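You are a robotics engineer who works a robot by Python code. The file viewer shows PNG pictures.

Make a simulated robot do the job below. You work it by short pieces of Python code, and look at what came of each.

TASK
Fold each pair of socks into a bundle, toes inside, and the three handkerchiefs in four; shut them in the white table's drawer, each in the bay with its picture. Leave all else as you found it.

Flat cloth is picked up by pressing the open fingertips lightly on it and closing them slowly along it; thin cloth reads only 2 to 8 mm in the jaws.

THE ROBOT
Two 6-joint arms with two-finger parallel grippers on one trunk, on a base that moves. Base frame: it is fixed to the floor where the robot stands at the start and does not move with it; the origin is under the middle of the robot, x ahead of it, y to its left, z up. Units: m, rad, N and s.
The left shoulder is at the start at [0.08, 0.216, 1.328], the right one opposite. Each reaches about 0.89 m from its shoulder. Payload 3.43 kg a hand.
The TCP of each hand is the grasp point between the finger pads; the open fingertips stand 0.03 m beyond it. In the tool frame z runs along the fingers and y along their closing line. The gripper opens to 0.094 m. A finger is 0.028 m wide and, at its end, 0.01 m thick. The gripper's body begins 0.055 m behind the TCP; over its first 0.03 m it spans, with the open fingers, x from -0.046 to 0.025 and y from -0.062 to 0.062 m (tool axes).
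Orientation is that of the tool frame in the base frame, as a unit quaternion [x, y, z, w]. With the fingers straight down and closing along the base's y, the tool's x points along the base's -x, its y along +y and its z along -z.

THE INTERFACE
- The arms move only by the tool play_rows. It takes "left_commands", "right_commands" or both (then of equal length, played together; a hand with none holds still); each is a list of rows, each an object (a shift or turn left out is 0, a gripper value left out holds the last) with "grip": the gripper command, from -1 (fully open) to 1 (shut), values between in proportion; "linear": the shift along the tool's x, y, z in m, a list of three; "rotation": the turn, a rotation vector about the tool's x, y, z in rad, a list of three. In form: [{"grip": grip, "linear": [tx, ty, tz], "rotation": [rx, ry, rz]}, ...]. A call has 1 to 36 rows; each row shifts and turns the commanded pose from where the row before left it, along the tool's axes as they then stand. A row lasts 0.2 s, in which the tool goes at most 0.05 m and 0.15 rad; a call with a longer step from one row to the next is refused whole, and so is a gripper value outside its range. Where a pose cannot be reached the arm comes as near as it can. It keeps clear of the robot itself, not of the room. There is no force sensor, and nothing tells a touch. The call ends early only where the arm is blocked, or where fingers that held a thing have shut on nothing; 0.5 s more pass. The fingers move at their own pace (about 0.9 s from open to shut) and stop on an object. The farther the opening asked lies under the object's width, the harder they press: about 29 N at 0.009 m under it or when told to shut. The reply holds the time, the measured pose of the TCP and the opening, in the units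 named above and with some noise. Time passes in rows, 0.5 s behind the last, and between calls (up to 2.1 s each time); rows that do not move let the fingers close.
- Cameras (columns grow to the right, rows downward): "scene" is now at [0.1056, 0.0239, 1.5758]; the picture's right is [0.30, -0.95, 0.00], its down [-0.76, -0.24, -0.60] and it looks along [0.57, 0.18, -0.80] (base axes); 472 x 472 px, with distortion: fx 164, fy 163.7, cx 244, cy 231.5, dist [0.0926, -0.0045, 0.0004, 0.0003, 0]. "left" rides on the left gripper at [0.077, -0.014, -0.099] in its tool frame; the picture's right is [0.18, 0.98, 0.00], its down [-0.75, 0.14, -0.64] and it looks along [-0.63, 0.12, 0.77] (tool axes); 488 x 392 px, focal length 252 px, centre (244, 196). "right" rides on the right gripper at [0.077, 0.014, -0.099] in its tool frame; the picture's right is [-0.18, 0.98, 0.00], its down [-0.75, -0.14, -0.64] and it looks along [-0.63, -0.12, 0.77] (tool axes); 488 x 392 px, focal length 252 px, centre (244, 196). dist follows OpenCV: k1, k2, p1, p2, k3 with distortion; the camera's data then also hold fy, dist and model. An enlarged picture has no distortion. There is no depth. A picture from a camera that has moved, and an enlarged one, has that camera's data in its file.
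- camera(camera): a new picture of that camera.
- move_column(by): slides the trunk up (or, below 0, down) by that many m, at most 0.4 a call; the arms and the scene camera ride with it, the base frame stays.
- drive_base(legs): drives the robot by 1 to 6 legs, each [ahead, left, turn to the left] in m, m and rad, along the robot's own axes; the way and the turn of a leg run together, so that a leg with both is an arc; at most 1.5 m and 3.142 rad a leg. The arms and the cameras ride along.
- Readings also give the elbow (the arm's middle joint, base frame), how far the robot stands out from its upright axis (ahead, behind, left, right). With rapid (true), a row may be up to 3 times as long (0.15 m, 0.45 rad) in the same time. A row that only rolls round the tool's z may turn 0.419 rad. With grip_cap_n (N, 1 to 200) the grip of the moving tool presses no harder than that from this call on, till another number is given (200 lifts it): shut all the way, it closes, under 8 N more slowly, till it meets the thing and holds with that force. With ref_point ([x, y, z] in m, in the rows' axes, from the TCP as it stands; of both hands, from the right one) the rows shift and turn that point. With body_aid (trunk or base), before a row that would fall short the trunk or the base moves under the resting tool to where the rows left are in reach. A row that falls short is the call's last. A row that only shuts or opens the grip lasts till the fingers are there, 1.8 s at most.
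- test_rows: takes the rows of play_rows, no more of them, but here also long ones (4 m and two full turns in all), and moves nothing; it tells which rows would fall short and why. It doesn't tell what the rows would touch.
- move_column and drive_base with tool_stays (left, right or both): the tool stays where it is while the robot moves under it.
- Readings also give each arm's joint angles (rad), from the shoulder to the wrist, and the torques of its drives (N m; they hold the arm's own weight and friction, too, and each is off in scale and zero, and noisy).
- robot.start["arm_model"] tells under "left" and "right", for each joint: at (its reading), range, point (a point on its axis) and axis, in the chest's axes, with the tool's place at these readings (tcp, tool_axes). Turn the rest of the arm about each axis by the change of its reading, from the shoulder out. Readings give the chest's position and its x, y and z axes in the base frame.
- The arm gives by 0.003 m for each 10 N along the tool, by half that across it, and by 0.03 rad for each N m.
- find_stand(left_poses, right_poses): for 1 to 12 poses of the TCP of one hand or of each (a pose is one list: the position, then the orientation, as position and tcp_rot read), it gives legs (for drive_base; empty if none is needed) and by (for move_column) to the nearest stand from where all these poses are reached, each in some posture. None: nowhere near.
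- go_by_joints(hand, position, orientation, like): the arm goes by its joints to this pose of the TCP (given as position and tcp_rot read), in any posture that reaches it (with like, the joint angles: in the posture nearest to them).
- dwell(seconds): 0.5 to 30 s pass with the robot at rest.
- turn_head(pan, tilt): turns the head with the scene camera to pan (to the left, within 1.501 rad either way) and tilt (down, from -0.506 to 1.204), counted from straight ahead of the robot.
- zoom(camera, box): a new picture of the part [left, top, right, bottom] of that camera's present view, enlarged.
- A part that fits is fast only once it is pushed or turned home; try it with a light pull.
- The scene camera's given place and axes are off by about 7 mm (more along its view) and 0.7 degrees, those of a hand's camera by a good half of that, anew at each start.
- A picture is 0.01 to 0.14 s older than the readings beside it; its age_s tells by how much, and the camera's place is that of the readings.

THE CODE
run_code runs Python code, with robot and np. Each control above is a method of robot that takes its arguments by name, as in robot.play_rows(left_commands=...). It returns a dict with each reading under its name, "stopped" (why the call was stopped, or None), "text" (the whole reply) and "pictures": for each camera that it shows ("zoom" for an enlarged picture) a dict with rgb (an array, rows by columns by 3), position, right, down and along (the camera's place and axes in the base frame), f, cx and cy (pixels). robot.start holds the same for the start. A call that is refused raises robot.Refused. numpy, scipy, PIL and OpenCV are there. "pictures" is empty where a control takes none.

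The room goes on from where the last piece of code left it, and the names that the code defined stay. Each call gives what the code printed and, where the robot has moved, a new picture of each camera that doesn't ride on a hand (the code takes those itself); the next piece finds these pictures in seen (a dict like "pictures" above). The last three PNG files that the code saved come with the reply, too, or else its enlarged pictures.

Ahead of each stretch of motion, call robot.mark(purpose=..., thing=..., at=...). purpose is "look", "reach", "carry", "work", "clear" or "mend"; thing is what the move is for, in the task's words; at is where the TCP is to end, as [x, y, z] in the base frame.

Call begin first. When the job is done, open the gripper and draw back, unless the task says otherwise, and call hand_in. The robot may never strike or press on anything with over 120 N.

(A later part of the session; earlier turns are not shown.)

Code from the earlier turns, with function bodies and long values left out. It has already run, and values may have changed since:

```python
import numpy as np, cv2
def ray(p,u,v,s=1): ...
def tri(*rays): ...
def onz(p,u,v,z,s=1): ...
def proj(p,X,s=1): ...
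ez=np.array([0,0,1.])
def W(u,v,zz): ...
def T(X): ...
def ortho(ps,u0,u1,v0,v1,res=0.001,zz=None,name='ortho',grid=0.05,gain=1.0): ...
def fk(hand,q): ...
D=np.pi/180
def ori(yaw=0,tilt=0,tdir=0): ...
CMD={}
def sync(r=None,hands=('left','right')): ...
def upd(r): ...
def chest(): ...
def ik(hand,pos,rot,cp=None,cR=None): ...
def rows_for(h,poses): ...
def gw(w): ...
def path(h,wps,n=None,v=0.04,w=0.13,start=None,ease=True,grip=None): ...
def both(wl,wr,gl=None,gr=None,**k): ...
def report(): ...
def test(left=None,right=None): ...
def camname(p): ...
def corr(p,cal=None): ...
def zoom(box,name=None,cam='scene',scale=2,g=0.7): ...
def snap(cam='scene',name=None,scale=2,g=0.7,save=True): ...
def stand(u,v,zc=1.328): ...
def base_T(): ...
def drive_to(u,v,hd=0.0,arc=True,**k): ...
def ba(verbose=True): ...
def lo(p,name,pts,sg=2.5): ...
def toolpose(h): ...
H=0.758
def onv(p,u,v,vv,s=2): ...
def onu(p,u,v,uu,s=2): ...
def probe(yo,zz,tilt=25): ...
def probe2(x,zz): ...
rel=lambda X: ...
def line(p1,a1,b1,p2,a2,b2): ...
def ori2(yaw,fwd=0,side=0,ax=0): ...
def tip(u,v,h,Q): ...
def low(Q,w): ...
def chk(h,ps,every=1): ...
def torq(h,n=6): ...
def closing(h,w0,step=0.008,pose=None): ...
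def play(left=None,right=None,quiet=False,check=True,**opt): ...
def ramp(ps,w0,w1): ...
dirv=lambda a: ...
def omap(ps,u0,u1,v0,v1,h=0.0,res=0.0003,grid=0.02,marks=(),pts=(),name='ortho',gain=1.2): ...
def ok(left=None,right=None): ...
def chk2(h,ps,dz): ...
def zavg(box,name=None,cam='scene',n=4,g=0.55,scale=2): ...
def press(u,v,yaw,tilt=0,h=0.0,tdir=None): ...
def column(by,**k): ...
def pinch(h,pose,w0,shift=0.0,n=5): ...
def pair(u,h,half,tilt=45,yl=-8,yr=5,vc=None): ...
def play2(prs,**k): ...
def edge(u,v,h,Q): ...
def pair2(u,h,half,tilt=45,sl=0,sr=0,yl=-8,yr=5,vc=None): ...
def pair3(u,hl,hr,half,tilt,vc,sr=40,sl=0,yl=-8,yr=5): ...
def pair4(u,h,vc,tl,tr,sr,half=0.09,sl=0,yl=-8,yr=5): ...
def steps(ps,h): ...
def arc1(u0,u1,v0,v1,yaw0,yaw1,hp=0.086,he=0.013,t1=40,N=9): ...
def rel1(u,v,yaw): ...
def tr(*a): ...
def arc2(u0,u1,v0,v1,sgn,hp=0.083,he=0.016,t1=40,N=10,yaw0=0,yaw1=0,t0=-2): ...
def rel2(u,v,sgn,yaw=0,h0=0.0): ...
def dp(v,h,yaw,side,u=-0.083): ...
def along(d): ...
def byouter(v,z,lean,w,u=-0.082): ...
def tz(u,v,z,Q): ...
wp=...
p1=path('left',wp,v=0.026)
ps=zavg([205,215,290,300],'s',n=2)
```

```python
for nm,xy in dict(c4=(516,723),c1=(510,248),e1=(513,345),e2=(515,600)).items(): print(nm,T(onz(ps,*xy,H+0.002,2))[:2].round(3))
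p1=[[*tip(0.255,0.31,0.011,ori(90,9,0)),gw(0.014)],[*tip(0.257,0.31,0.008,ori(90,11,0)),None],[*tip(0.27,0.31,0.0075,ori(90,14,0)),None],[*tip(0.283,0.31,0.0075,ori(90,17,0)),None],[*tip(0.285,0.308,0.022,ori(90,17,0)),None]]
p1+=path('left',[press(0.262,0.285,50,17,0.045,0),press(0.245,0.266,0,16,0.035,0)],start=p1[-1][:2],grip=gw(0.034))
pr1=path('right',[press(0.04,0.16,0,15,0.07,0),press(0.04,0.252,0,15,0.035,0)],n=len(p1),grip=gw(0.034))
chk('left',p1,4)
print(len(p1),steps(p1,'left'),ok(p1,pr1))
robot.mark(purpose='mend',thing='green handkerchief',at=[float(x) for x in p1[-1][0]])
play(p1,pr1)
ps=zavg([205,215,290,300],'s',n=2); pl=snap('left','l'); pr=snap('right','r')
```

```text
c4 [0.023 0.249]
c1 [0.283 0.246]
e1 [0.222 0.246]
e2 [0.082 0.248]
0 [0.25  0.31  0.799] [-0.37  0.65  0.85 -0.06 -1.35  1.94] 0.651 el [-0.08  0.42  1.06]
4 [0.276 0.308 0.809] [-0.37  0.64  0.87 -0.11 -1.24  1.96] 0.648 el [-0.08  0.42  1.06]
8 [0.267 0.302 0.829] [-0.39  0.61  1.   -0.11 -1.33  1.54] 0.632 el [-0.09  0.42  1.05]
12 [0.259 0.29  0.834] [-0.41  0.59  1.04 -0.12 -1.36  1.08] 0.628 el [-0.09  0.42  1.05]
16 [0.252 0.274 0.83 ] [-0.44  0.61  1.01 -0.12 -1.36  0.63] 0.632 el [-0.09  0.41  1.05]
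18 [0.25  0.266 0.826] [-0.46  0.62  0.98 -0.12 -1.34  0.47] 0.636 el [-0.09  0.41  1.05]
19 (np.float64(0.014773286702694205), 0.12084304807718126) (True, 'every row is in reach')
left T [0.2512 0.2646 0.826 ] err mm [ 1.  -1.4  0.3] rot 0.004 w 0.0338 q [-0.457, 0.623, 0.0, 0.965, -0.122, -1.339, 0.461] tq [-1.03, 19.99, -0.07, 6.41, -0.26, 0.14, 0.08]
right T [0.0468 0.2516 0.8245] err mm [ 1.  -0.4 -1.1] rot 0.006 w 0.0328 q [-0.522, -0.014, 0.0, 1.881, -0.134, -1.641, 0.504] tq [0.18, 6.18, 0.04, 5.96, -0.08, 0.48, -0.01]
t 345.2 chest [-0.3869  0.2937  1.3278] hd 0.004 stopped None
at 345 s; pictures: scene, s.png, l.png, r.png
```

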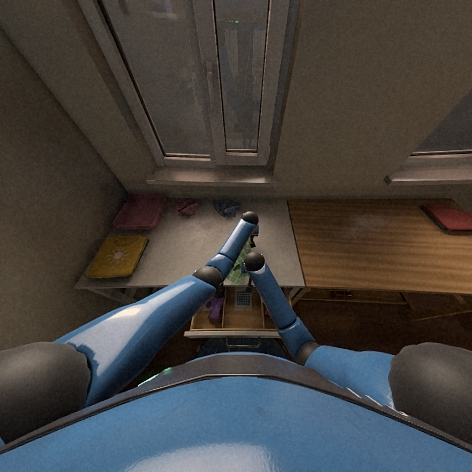

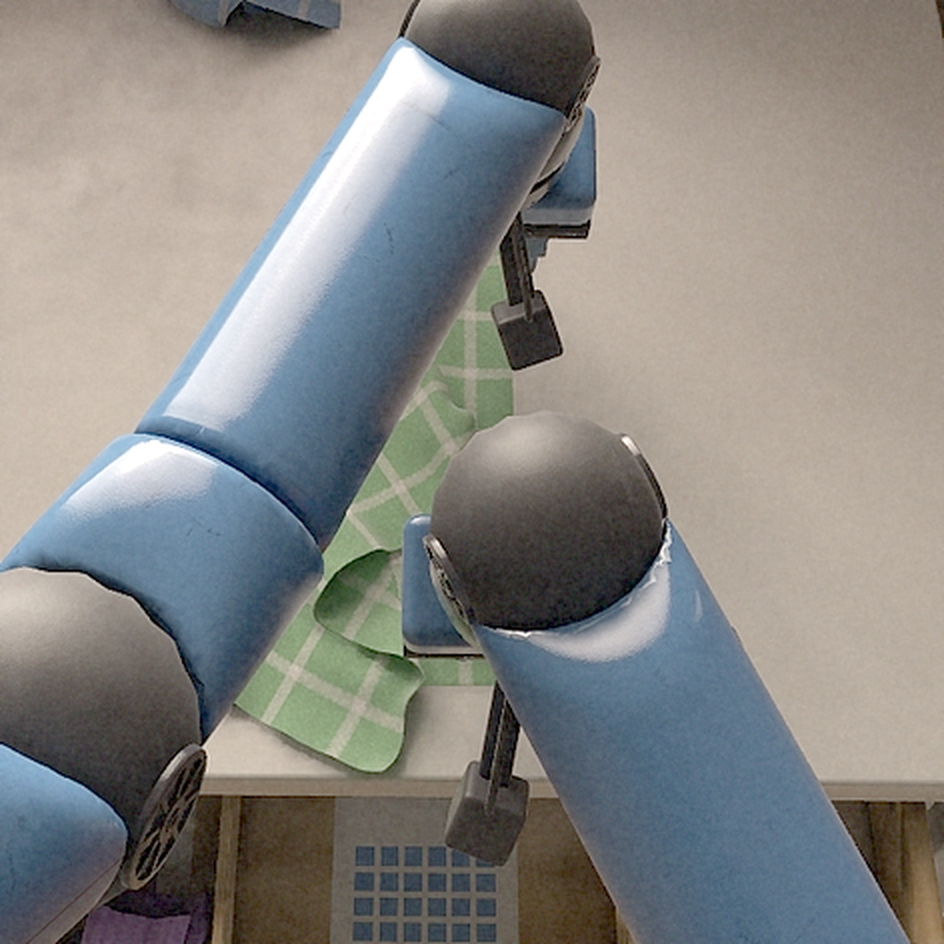

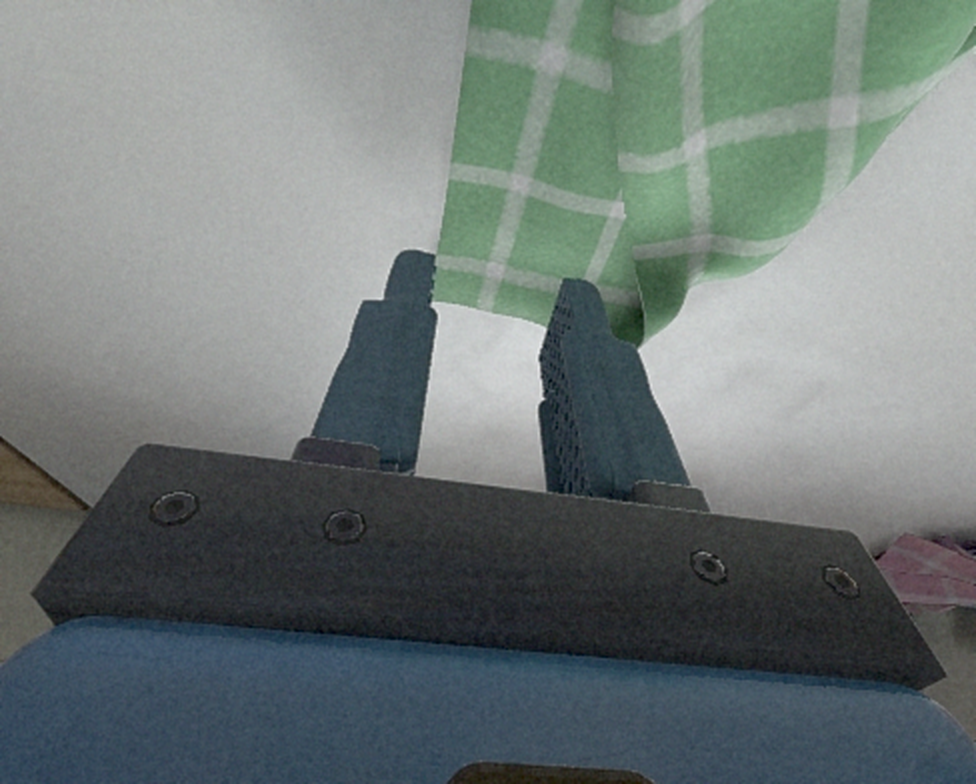

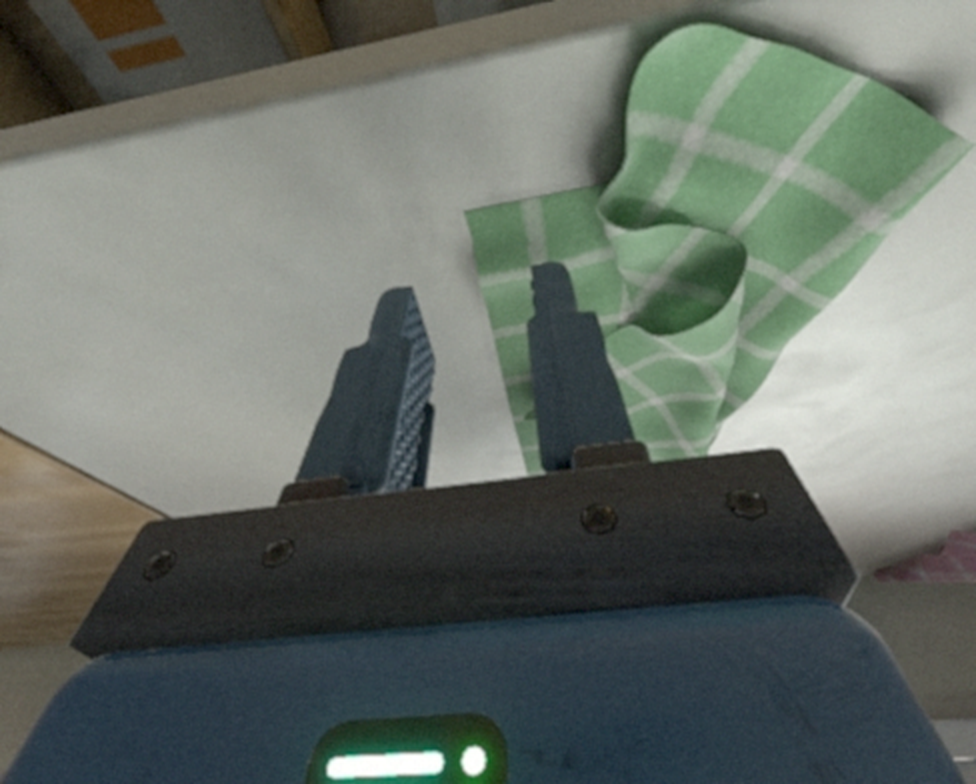

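```python
for nm,p,xy in [('c4',pr,(464,211)),('e',pr,(482,282)),('up',pr,(598,205)),('c1',pl,(433,300)),('e',pl,(451,170)),('e',pl,(467,40)),('far',pl,(545,325)),('fold',pl,(634,250))]: print(nm,T(onz(p,*xy,H+0.002,2))[:2].round(3))
PL=press(0.262,0.261,0,17,0.0005,0); PR=press(0.052,0.262,0,15,0.0005,0)
chk('left',[PL])
f=omap([pl],0.18,0.34,0.2,0.36,h=0.002,res=0.0003,marks=[(PL,0.034)],name='o1')
f=omap([pr],0.0,0.14,0.2,0.36,h=0.002,res=0.0003,marks=[(PR,0.034)],name='o2')
```

```text
c4 [0.041 0.249]
e [0.072 0.249]
up [0.048 0.292]
c1 [0.297 0.247]
e [0.242 0.248]
e [0.208 0.248]
far [0.301 0.293]
fold [0.258 0.312]
0 [0.267 0.261 0.791] [-0.45  0.71  0.69 -0.14 -1.14  0.49] 0.665 el [-0.07  0.39  1.08]
at 345 s; pictures: o1.png, o2.png
```

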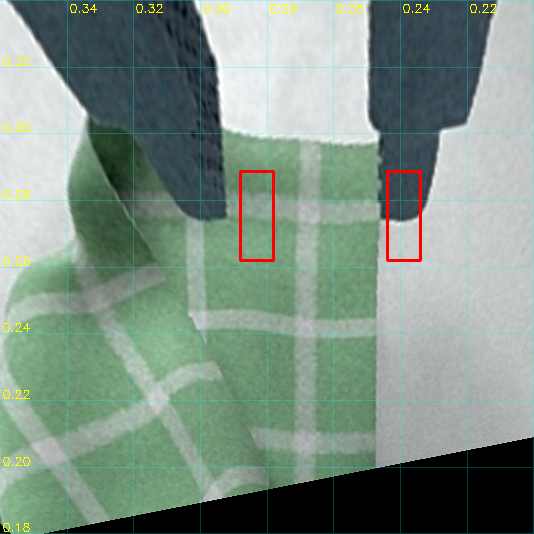

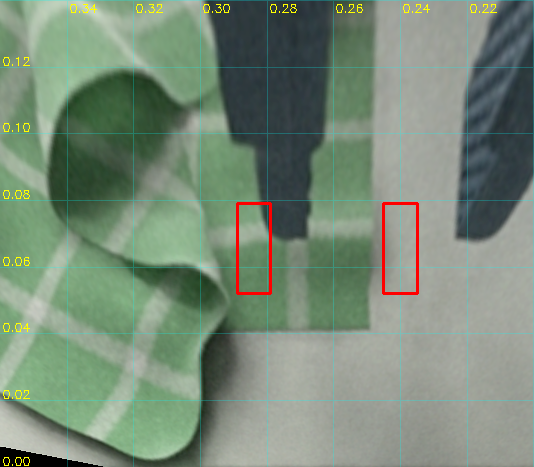

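```python
sync()
PL=press(0.266,0.261,0,18,0.0005,0); PR=press(0.05,0.262,0,15,0.0005,0)
pl1=path('left',[press(0.266,0.261,0,18,0.016,0),press(0.266,0.261,0,18,0.005,0)],n=3)+[[*PL,None]]+pinch('left',PL,0.034,0,4)
pr1=path('right',[press(0.05,0.262,0,15,0.016,0),press(0.05,0.262,0,15,0.005,0)],n=3)+[[*PR,None]]+pinch('right',PR,0.034,0,4)
robot.mark(purpose='reach',thing='green handkerchief',at=[float(x) for x in PL[0]])
play(pl1,pr1)
pl=snap('left','l'); pr=snap('right','r')
def rp(u,v,h,th,half,fwd,ll,lr,yl=0,yr=0):
    """pair held with pads along the edge. th: direction from right to left hand (90 = along v). ll, lr: lean toward the left hand's side; yl, yr: yaw relative to th"""
    d=np.array([np.cos(th*D),np.sin(th*D)]); out=[]
    for s,l,y in ((1,ll,yl),(-1,lr,yr)):
        Q=ori(0,fwd,th-90)*ori(0).inv()*ori(th+y,l,th)
        out.append(tip(u+s*half*d[0],v+s*half*d[1],h,Q))
    return out
prs=[rp(0.168,0.265,0.045,6,0.106,0,18,15),rp(0.15,0.275,0.12,32,0.105,8,16,15),rp(0.10,0.29,0.20,62,0.105,25,13,15),rp(0.02,0.30,0.25,88,0.105,38,10,15),rp(-0.04,0.30,0.235,90,0.105,40,10,15),rp(-0.045,0.30,0.19,90,0.105,38,10,15)]
chk('left',[p[0] for p in prs]); chk('right',[p[1] for p in prs])
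a,b=both([p[0] for p in prs],[p[1] for p in prs],v=0.028); print(len(a),ok(a,b))
```

```text
left T [0.2694 0.2607 0.7937] err mm [-0.6 -0.3  2.3] rot 0.004 w 0.002 q [-0.456, 0.709, 0.0, 0.698, -0.152, -1.124, 0.496] tq [-0.85, 17.6, -0.09, 5.2, -0.1, 0.01, 0.07]
right T [0.0554 0.2624 0.7936] err mm [-0.4  0.4  2.5] rot 0.006 w 0.0018 q [-0.531, 0.009, 0.0, 1.758, -0.129, -1.538, 0.52] tq [-0.21, 5.04, -0.16, 3.8, -0.06, 0.07, 0.01]
t 348.9 chest [-0.3878  0.2937  1.3278] hd 0.004 stopped None
0 [0.264 0.275 0.832] [-0.45  0.64  0.94 -0.17 -1.32  0.57] 0.639 el [-0.09  0.4   1.06]
1 [0.23  0.33  0.907] [-0.38  0.48  1.45 -0.14 -1.65  0.92] 0.559 el [-0.12  0.44  1.02]
2 [0.135 0.383 0.984] [-0.36  0.2   2.1  -0.17 -1.84  1.4 ] 0.405 el [-0.21  0.47  0.98]
3 [0.005 0.4   1.031] [-0.64 -0.08  2.55 -0.55 -1.94  1.89] 0.272 el [-0.3   0.5   0.96]
4 [-0.059  0.4    1.016] [-0.89 -0.27  2.64 -0.69 -1.93  2.11] 0.246 el [-0.35  0.56  0.97]
5 [-0.063  0.4    0.971] [-0.88 -0.35  2.55 -0.64 -1.82  2.23] 0.274 el [-0.37  0.58  0.97]
0 [0.055 0.253 0.832] [-0.5   0.01  1.88  0.1  -1.65 -0.38] 0.461 el [-0.27  0.1   0.97]
1 [0.052 0.219 0.907] [-0.42  0.01  2.12  0.1  -1.85  0.19] 0.398 el [-0.27  0.09  0.97]
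2 [0.036 0.196 0.984] [-0.42 -0.05  2.41  0.17 -1.88  0.81] 0.314 el [-0.29  0.09  0.96]
3 [-0.002  0.188  1.031] [-0.32 -0.21  2.66 -0.03 -1.75  1.28] 0.238 el [-0.34  0.07  0.97]
4 [-0.059  0.187  1.015] [-0.43 -0.47  2.75  0.02 -1.54  1.24] 0.209 el [-0.43  0.02  0.99]
5 [-0.063  0.187  0.971] [-0.42 -0.56  2.65  0.01 -1.39  1.23] 0.242 el [-0.45  0.01  1.  ]
20 (False, 'left hand would fall short: row 16, 17, 18 (row 16: joint 3 at its end (1 is at the shoulder); short by 0.01 m and 0.017 rad; another posture of the arm reaches the last pose; with body_aid the robot looks for a place from which t')
at 349 s; pictures: scene, l.png, r.png
```

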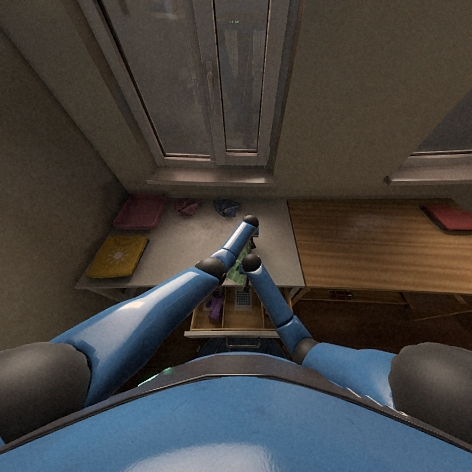

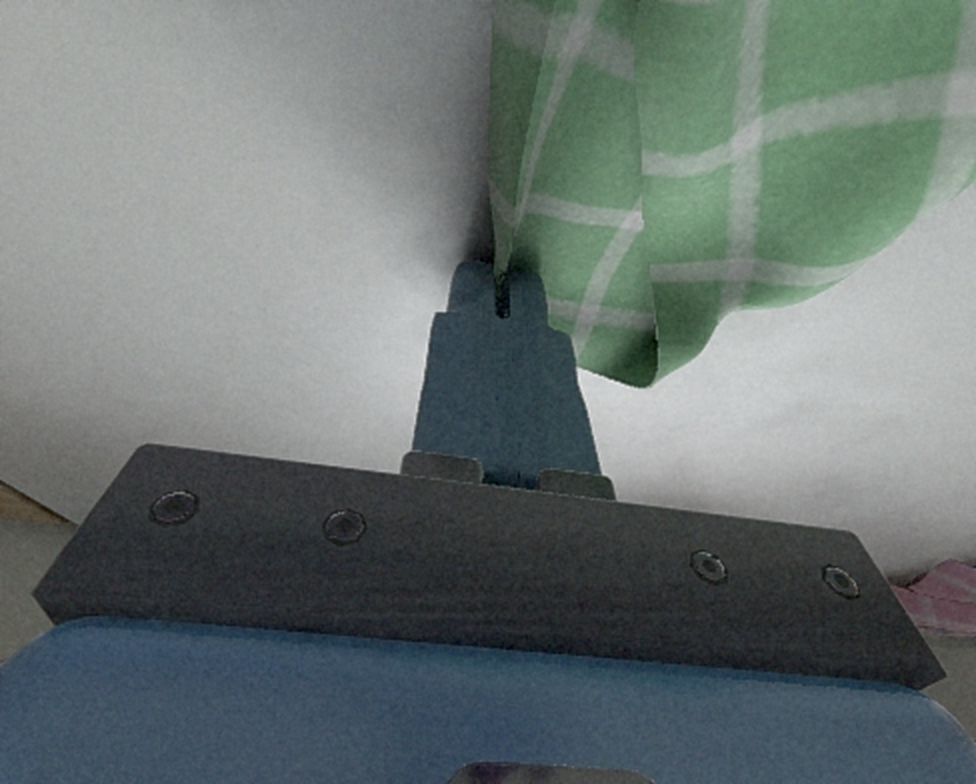

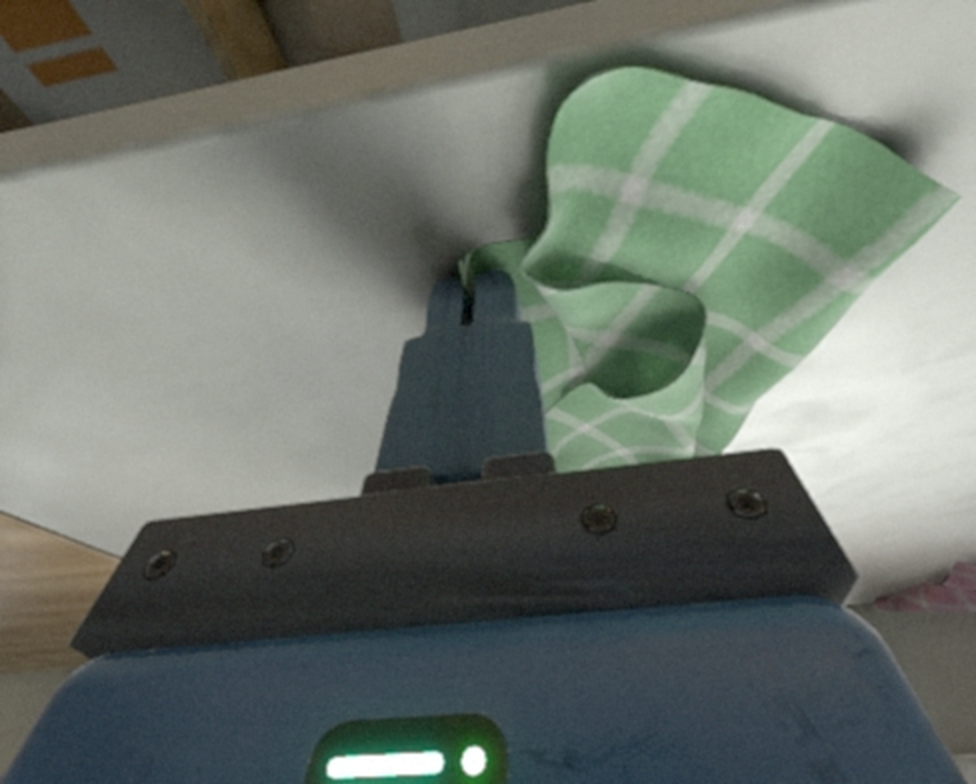

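```python
prs=[rp(0.168,0.265,0.045,6,0.106,0,18,15),rp(0.16,0.275,0.12,32,0.105,8,16,15),rp(0.125,0.29,0.20,62,0.105,25,13,15),rp(0.075,0.30,0.255,90,0.105,37,10,15)]
chk('left',[p[0] for p in prs[-1:]]); chk('right',[p[1] for p in prs[-1:]])
robot.mark(purpose='work',thing='green handkerchief',at=[float(x) for x in prs[-1][0][0]])
play2(prs,v=0.026)
robot.dwell(seconds=0.5)
ps=zavg([205,220,290,290],'s',n=2); pl=snap('left','l'); pr=snap('right','r')
```

```text
0 [0.057 0.4   1.037] [-0.54  0.07  2.42 -0.51 -1.95  1.85] 0.313 el [-0.26  0.48  0.97]
0 [0.058 0.187 1.036] [-0.22 -0.02  2.51 -0.13 -1.81  1.36] 0.285 el [-0.28  0.08  0.96]
left T [0.0559 0.4008 1.0358] err mm [-1.3  1.  -0.8] rot 0.009 w 0.002 q [-0.541, 0.059, 0.0, 2.426, -0.506, -1.943, 1.854] tq [-0.38, 8.7, -0.09, 5.01, -0.32, 0.59, 0.05]
right T [0.0567 0.1871 1.0363] err mm [-0.9 -0.1  0.2] rot 0.005 w 0.0018 q [-0.22, -0.028, 0.0, 2.517, 0.127, -1.801, -1.361] tq [-0.41, 5.32, -0.23, 4.39, -0.09, 0.94, 0.06]
t 352.6 chest [-0.3871  0.2937  1.3277] hd 0.004 stopped None
at 354 s; pictures: scene, s.png, l.png, r.png
```

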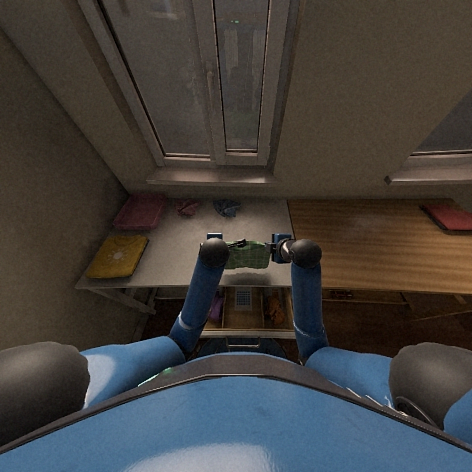

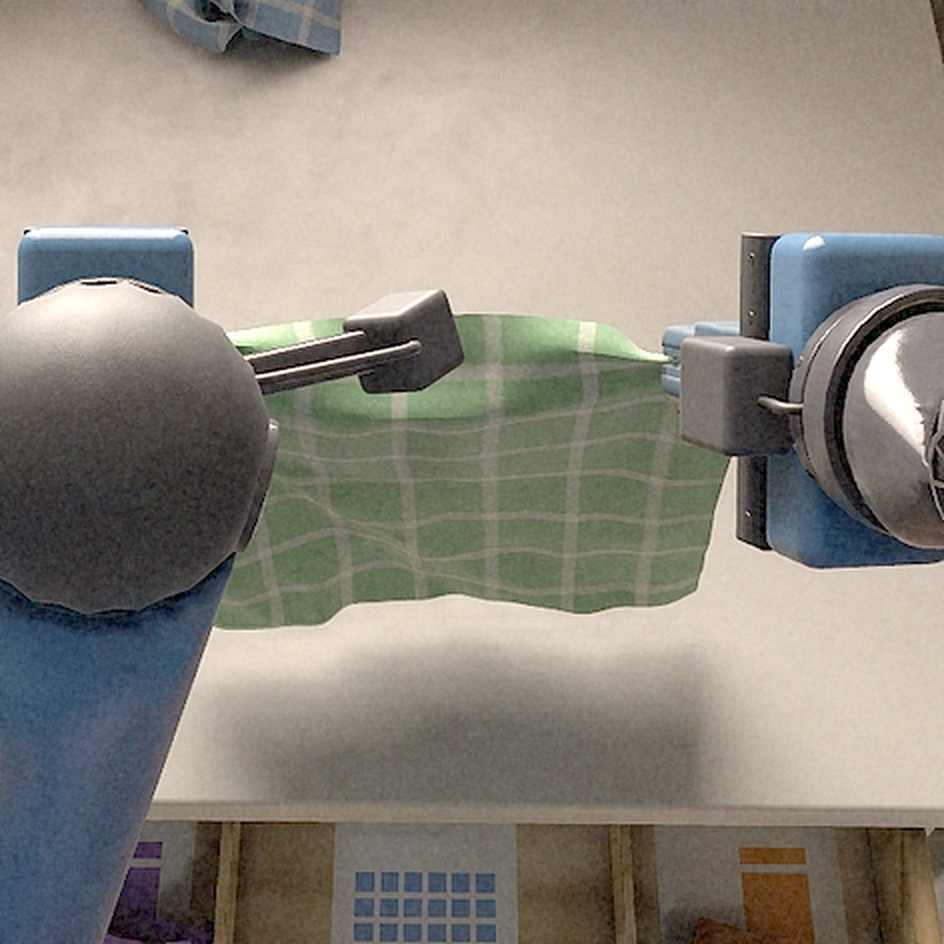

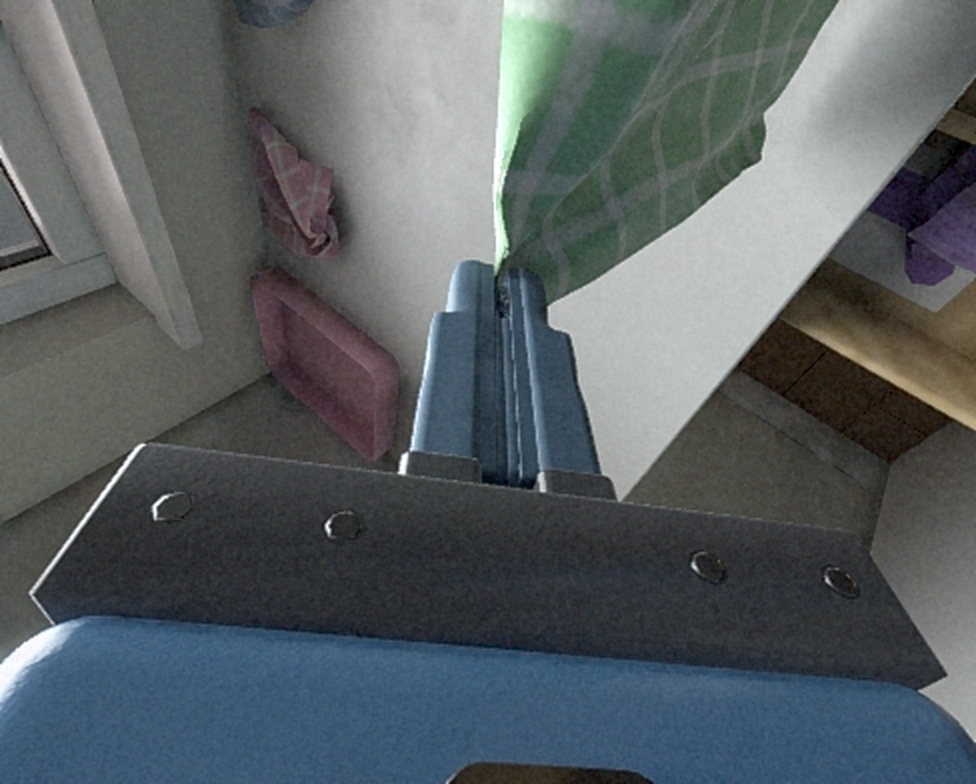

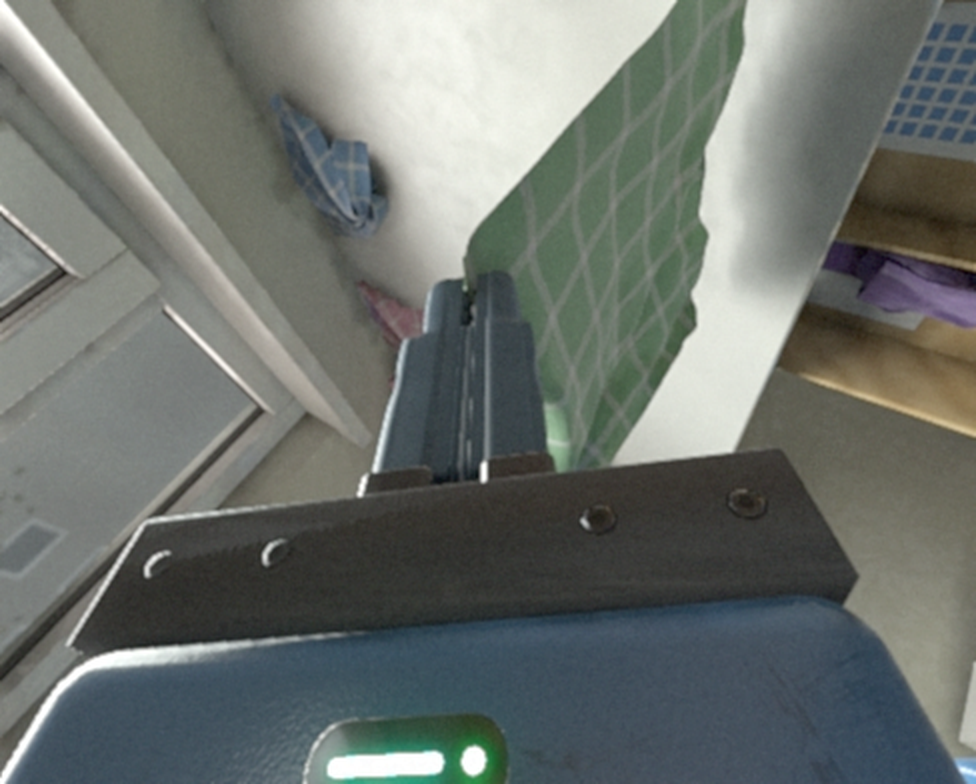

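```python
prs=[rp(0.055,0.295,0.238,90,0.106,38,10,15),rp(0.066,0.293,0.216,90,0.106,35,10,15),rp(0.10,0.29,0.187,90,0.106,30,10,15),rp(0.15,0.29,0.14,90,0.106,22,10,13),rp(0.195,0.29,0.092,90,0.106,14,10,12)]
robot.mark(purpose='work',thing='green handkerchief',at=[float(x) for x in prs[-1][0][0]])
play2(prs,v=0.02)
ps=zavg([205,220,290,290],'s',n=2); pl=snap('left','l'); pr=snap('right','r')
```

```text
left T [0.187  0.3919 0.8781] err mm [-0.8  1.1 -0.6] rot 0.010 w 0.002 q [-0.332, 0.353, 0.0, 1.569, -0.239, -1.737, 1.861] tq [-0.93, 14.95, -0.1, 6.86, -0.34, 0.24, 0.06]
right T [0.1869 0.1779 0.8783] err mm [-1.   0.1 -0.2] rot 0.004 w 0.0018 q [-0.124, 0.288, 0.0, 1.658, 0.178, -1.674, -1.428] tq [-0.49, 11.34, -0.32, 5.96, 0.04, 0.48, 0.04]
t 357.3 chest [-0.3868  0.2937  1.3277] hd 0.004 stopped None
at 357 s; pictures: scene, s.png, l.png, r.png
```

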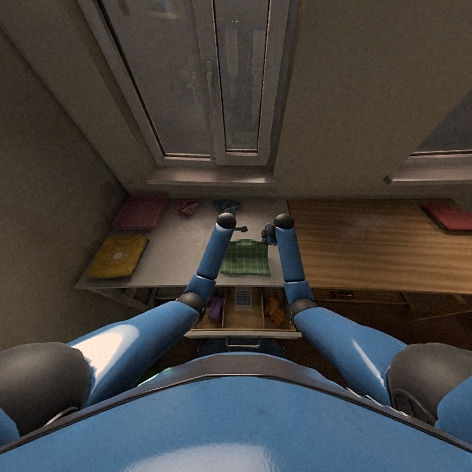

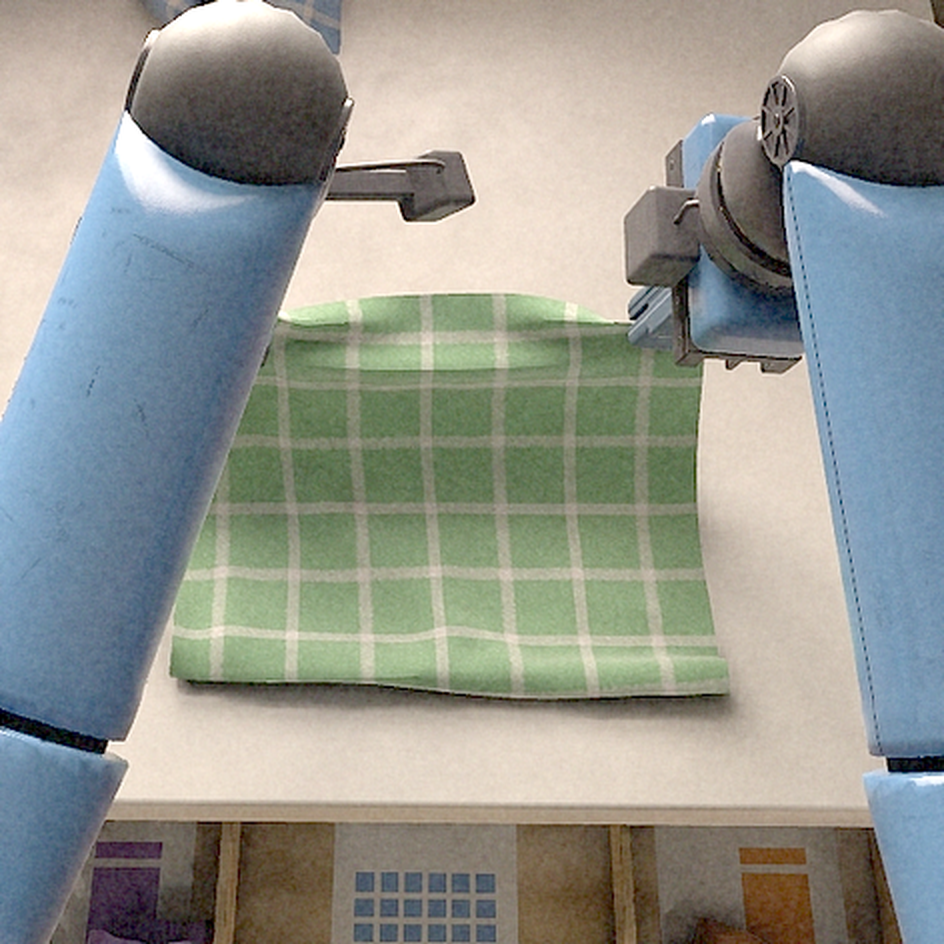

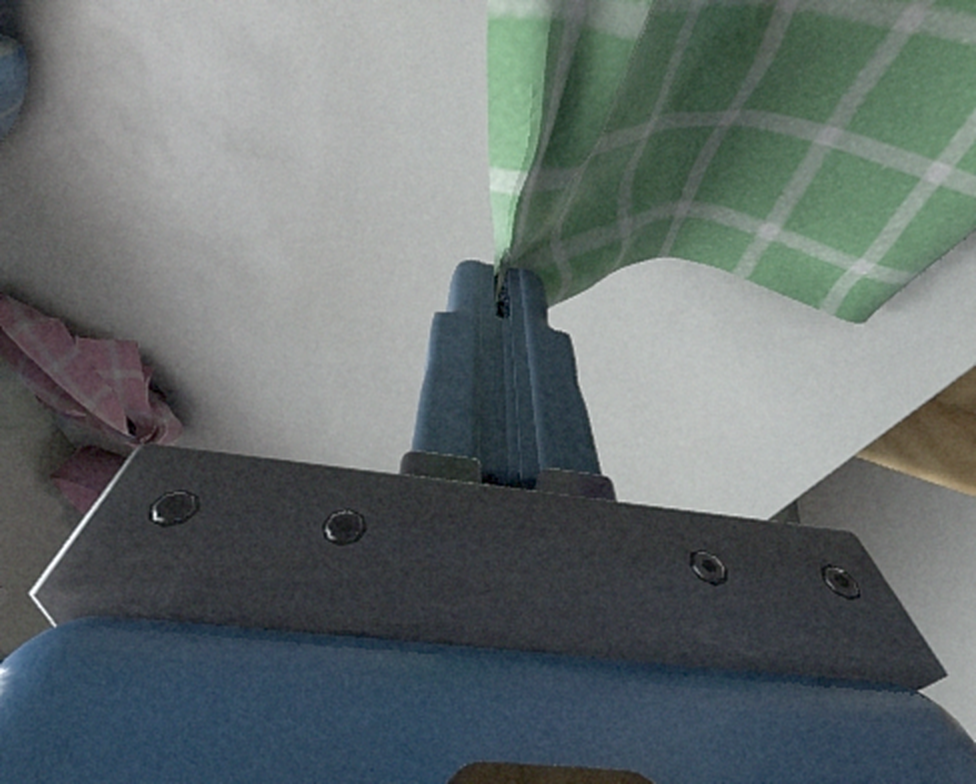

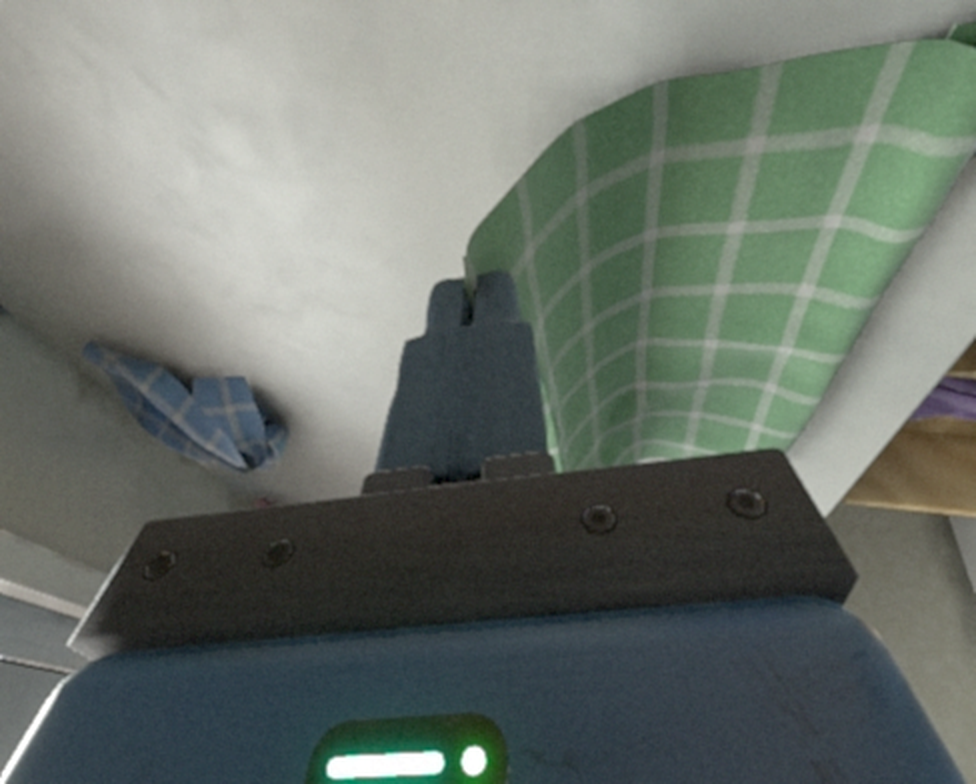

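```python
for ll,fw in ((10,25),(0,25),(-5,20),(-8,28)):
    prs=[rp(0.13,0.29,0.16,90,0.106,22,(10+ll)/2,13),rp(0.05,0.29,0.195,90,0.106,fw+3,ll,13),rp(-0.045,0.29,0.19,90,0.106,fw,ll,13),rp(-0.045,0.29,0.175,90,0.106,fw,ll,13),rp(0.05,0.29,0.165,90,0.106,fw,ll,13)]
    a,b=both([p[0] for p in prs],[p[1] for p in prs],v=0.025); print(ll,fw,len(a),ok(a,b))
    chk('left',[prs[2][0]]); chk('right',[prs[2][1]])
```

```text
10 25 17 (False, 'left hand would fall short: row 11 (row 11: joint 5 at its end (1 is at the shoulder); short by 0.027 m and 0.017 rad; another posture of the arm reaches the last pose; with body_aid the robot looks for a place from which the rows')
0 [-0.057  0.391  0.975] [-0.76 -0.18  2.52 -0.49 -2.08  2.07] 0.283 el [-0.33  0.53  0.96]
0 [-0.057  0.177  0.974] [-0.31 -0.36  2.64 -0.09 -1.8   1.27] 0.244 el [-0.39  0.05  0.98]
0 25 17 (False, 'left hand would fall short: row 11, 12 (row 11: joint 3 at its end (1 is at the shoulder); short by 0.007 m and 0.0 rad; another posture of the arm reaches the last pose; with body_aid the robot looks for a place from which the ro')
0 [-0.058  0.396  0.975] [-0.61 -0.25  2.59 -0.26 -1.96  2.03] 0.26 el [-0.35  0.54  0.97]
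0 [-0.057  0.177  0.974] [-0.31 -0.36  2.64 -0.09 -1.8   1.27] 0.244 el [-0.39  0.05  0.98]
-5 20 17 (False, 'left hand would fall short: row 11, 12 (row 11: joint 3, 5 at its end (1 is at the shoulder); short by 0.006 m and 0.0 rad; another posture of the arm reaches the last pose; with body_aid the robot looks for a place from which the')
0 [-0.055  0.399  0.976] [-0.48 -0.22  2.59 -0.09 -2.02  1.98] 0.26 el [-0.35  0.53  0.97]
0 [-0.055  0.177  0.975] [-0.28 -0.28  2.62 -0.13 -1.94  1.26] 0.251 el [-0.37  0.06  0.97]
-8 28 17 (False, 'left hand would fall short: row 11, 12 (row 11: joint 3 at its end (1 is at the shoulder); short by 0.028 m and 0.017 rad; another posture of the arm reaches the last pose; with body_aid the robot looks for a place from which the ')
0 [-0.059  0.4    0.974] [-0.49 -0.36  2.63 -0.1  -1.78  1.98] 0.246 el [-0.39  0.55  0.98]
0 [-0.059  0.177  0.974] [-0.33 -0.4   2.65 -0.06 -1.72  1.27] 0.24 el [-0.41  0.04  0.98]
at 357 s; pictures: scene
```

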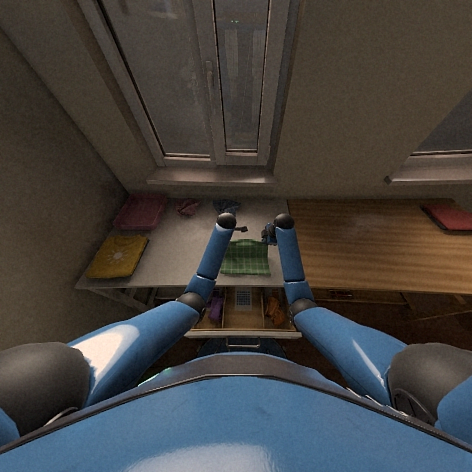

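```python
robot.mark(purpose='mend',thing='green handkerchief',at=[float(x) for x in CMD['left'][0]+0.08*ez])
column(0.08)
ps=zavg([205,225,290,295],'s',n=2); pr=snap('right','r')
```

```text
left T [0.1872 0.3915 0.9577] err mm [-0.7  0.7 -1. ] rot 0.010 w 0.002 q [-0.333, 0.353, 0.0, 1.566, -0.241, -1.733, 1.862] tq [-0.75, 15.97, -0.11, 6.9, -0.33, 0.1, 0.02]
right T [0.1871 0.1778 0.958 ] err mm [-0.8  0.  -0.5] rot 0.004 w 0.0018 q [-0.122, 0.288, 0.0, 1.656, 0.178, -1.67, -1.429] tq [-0.35, 11.84, 0.02, 5.83, 0.14, 0.36, 0.11]
t 358.8 chest [-0.3868  0.2937  1.4082] hd 0.004 stopped None
at 359 s; pictures: scene, s.png, r.png
```

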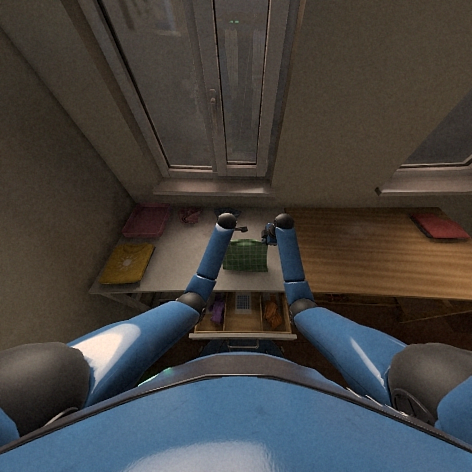

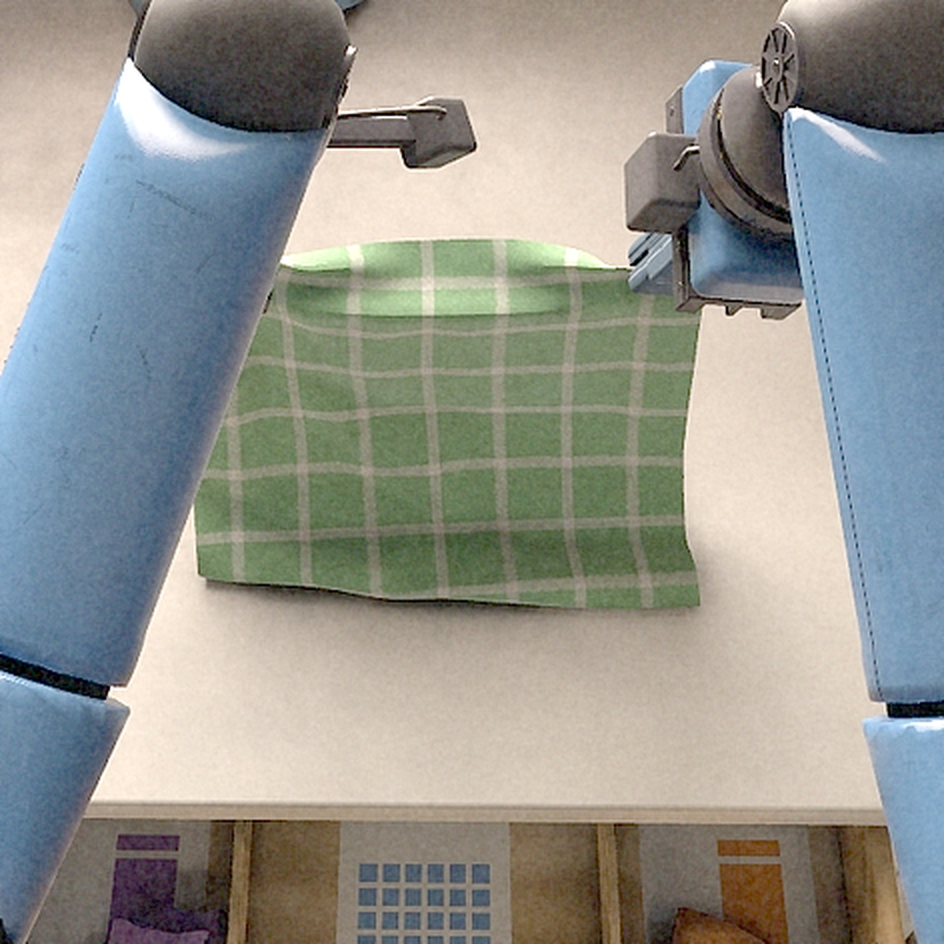

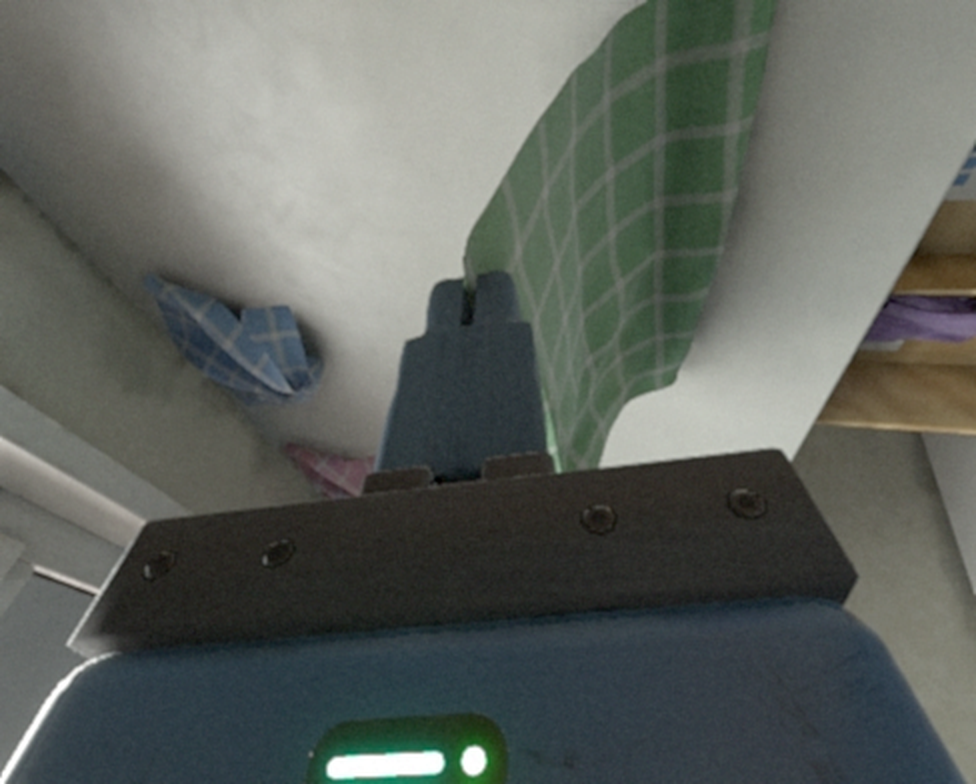

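```python
k=[(0.185,0.225,22),(0.11,0.25,28),(0.0,0.245,32),(-0.048,0.215,31),(-0.045,0.188,28),(0.0,0.183,25),(0.06,0.165,21),(0.125,0.125,16),(0.165,0.10,14),(0.188,0.09,14)]
prs=[rp(u,0.29,h,90,0.106,fw,8,13) for u,h,fw in k]
a,b=both([p[0] for p in prs],[p[1] for p in prs],v=0.024); print(len(a),ok(a,b))
robot.mark(purpose='mend',thing='green handkerchief',at=[float(x) for x in prs[-1][0][0]])
play(a,b)
ps=zavg([205,225,290,295],'s',n=2); pr=snap('right','r'); pl=snap('left','l')
```

```text
26 (True, 'every row is in reach')
left T [0.1796 0.3922 0.8768] err mm [-1.3  0.4 -0. ] rot 0.004 w 0.002 q [-0.325, 0.3, 0.0, 1.388, -0.208, -1.503, 1.906] tq [-0.94, 14.15, -0.11, 7.05, -0.32, 0.16, 0.08]
right T [0.1797 0.1776 0.8768] err mm [-1.2  0.4  0.4] rot 0.008 w 0.0018 q [-0.117, 0.236, 0.0, 1.47, 0.197, -1.433, -1.484] tq [-0.31, 10.54, -0.22, 6.26, 0.08, 0.44, 0.08]
t 364.5 chest [-0.3875  0.2937  1.4082] hd 0.004 stopped None
at 365 s; pictures: scene, s.png, r.png, l.png
```

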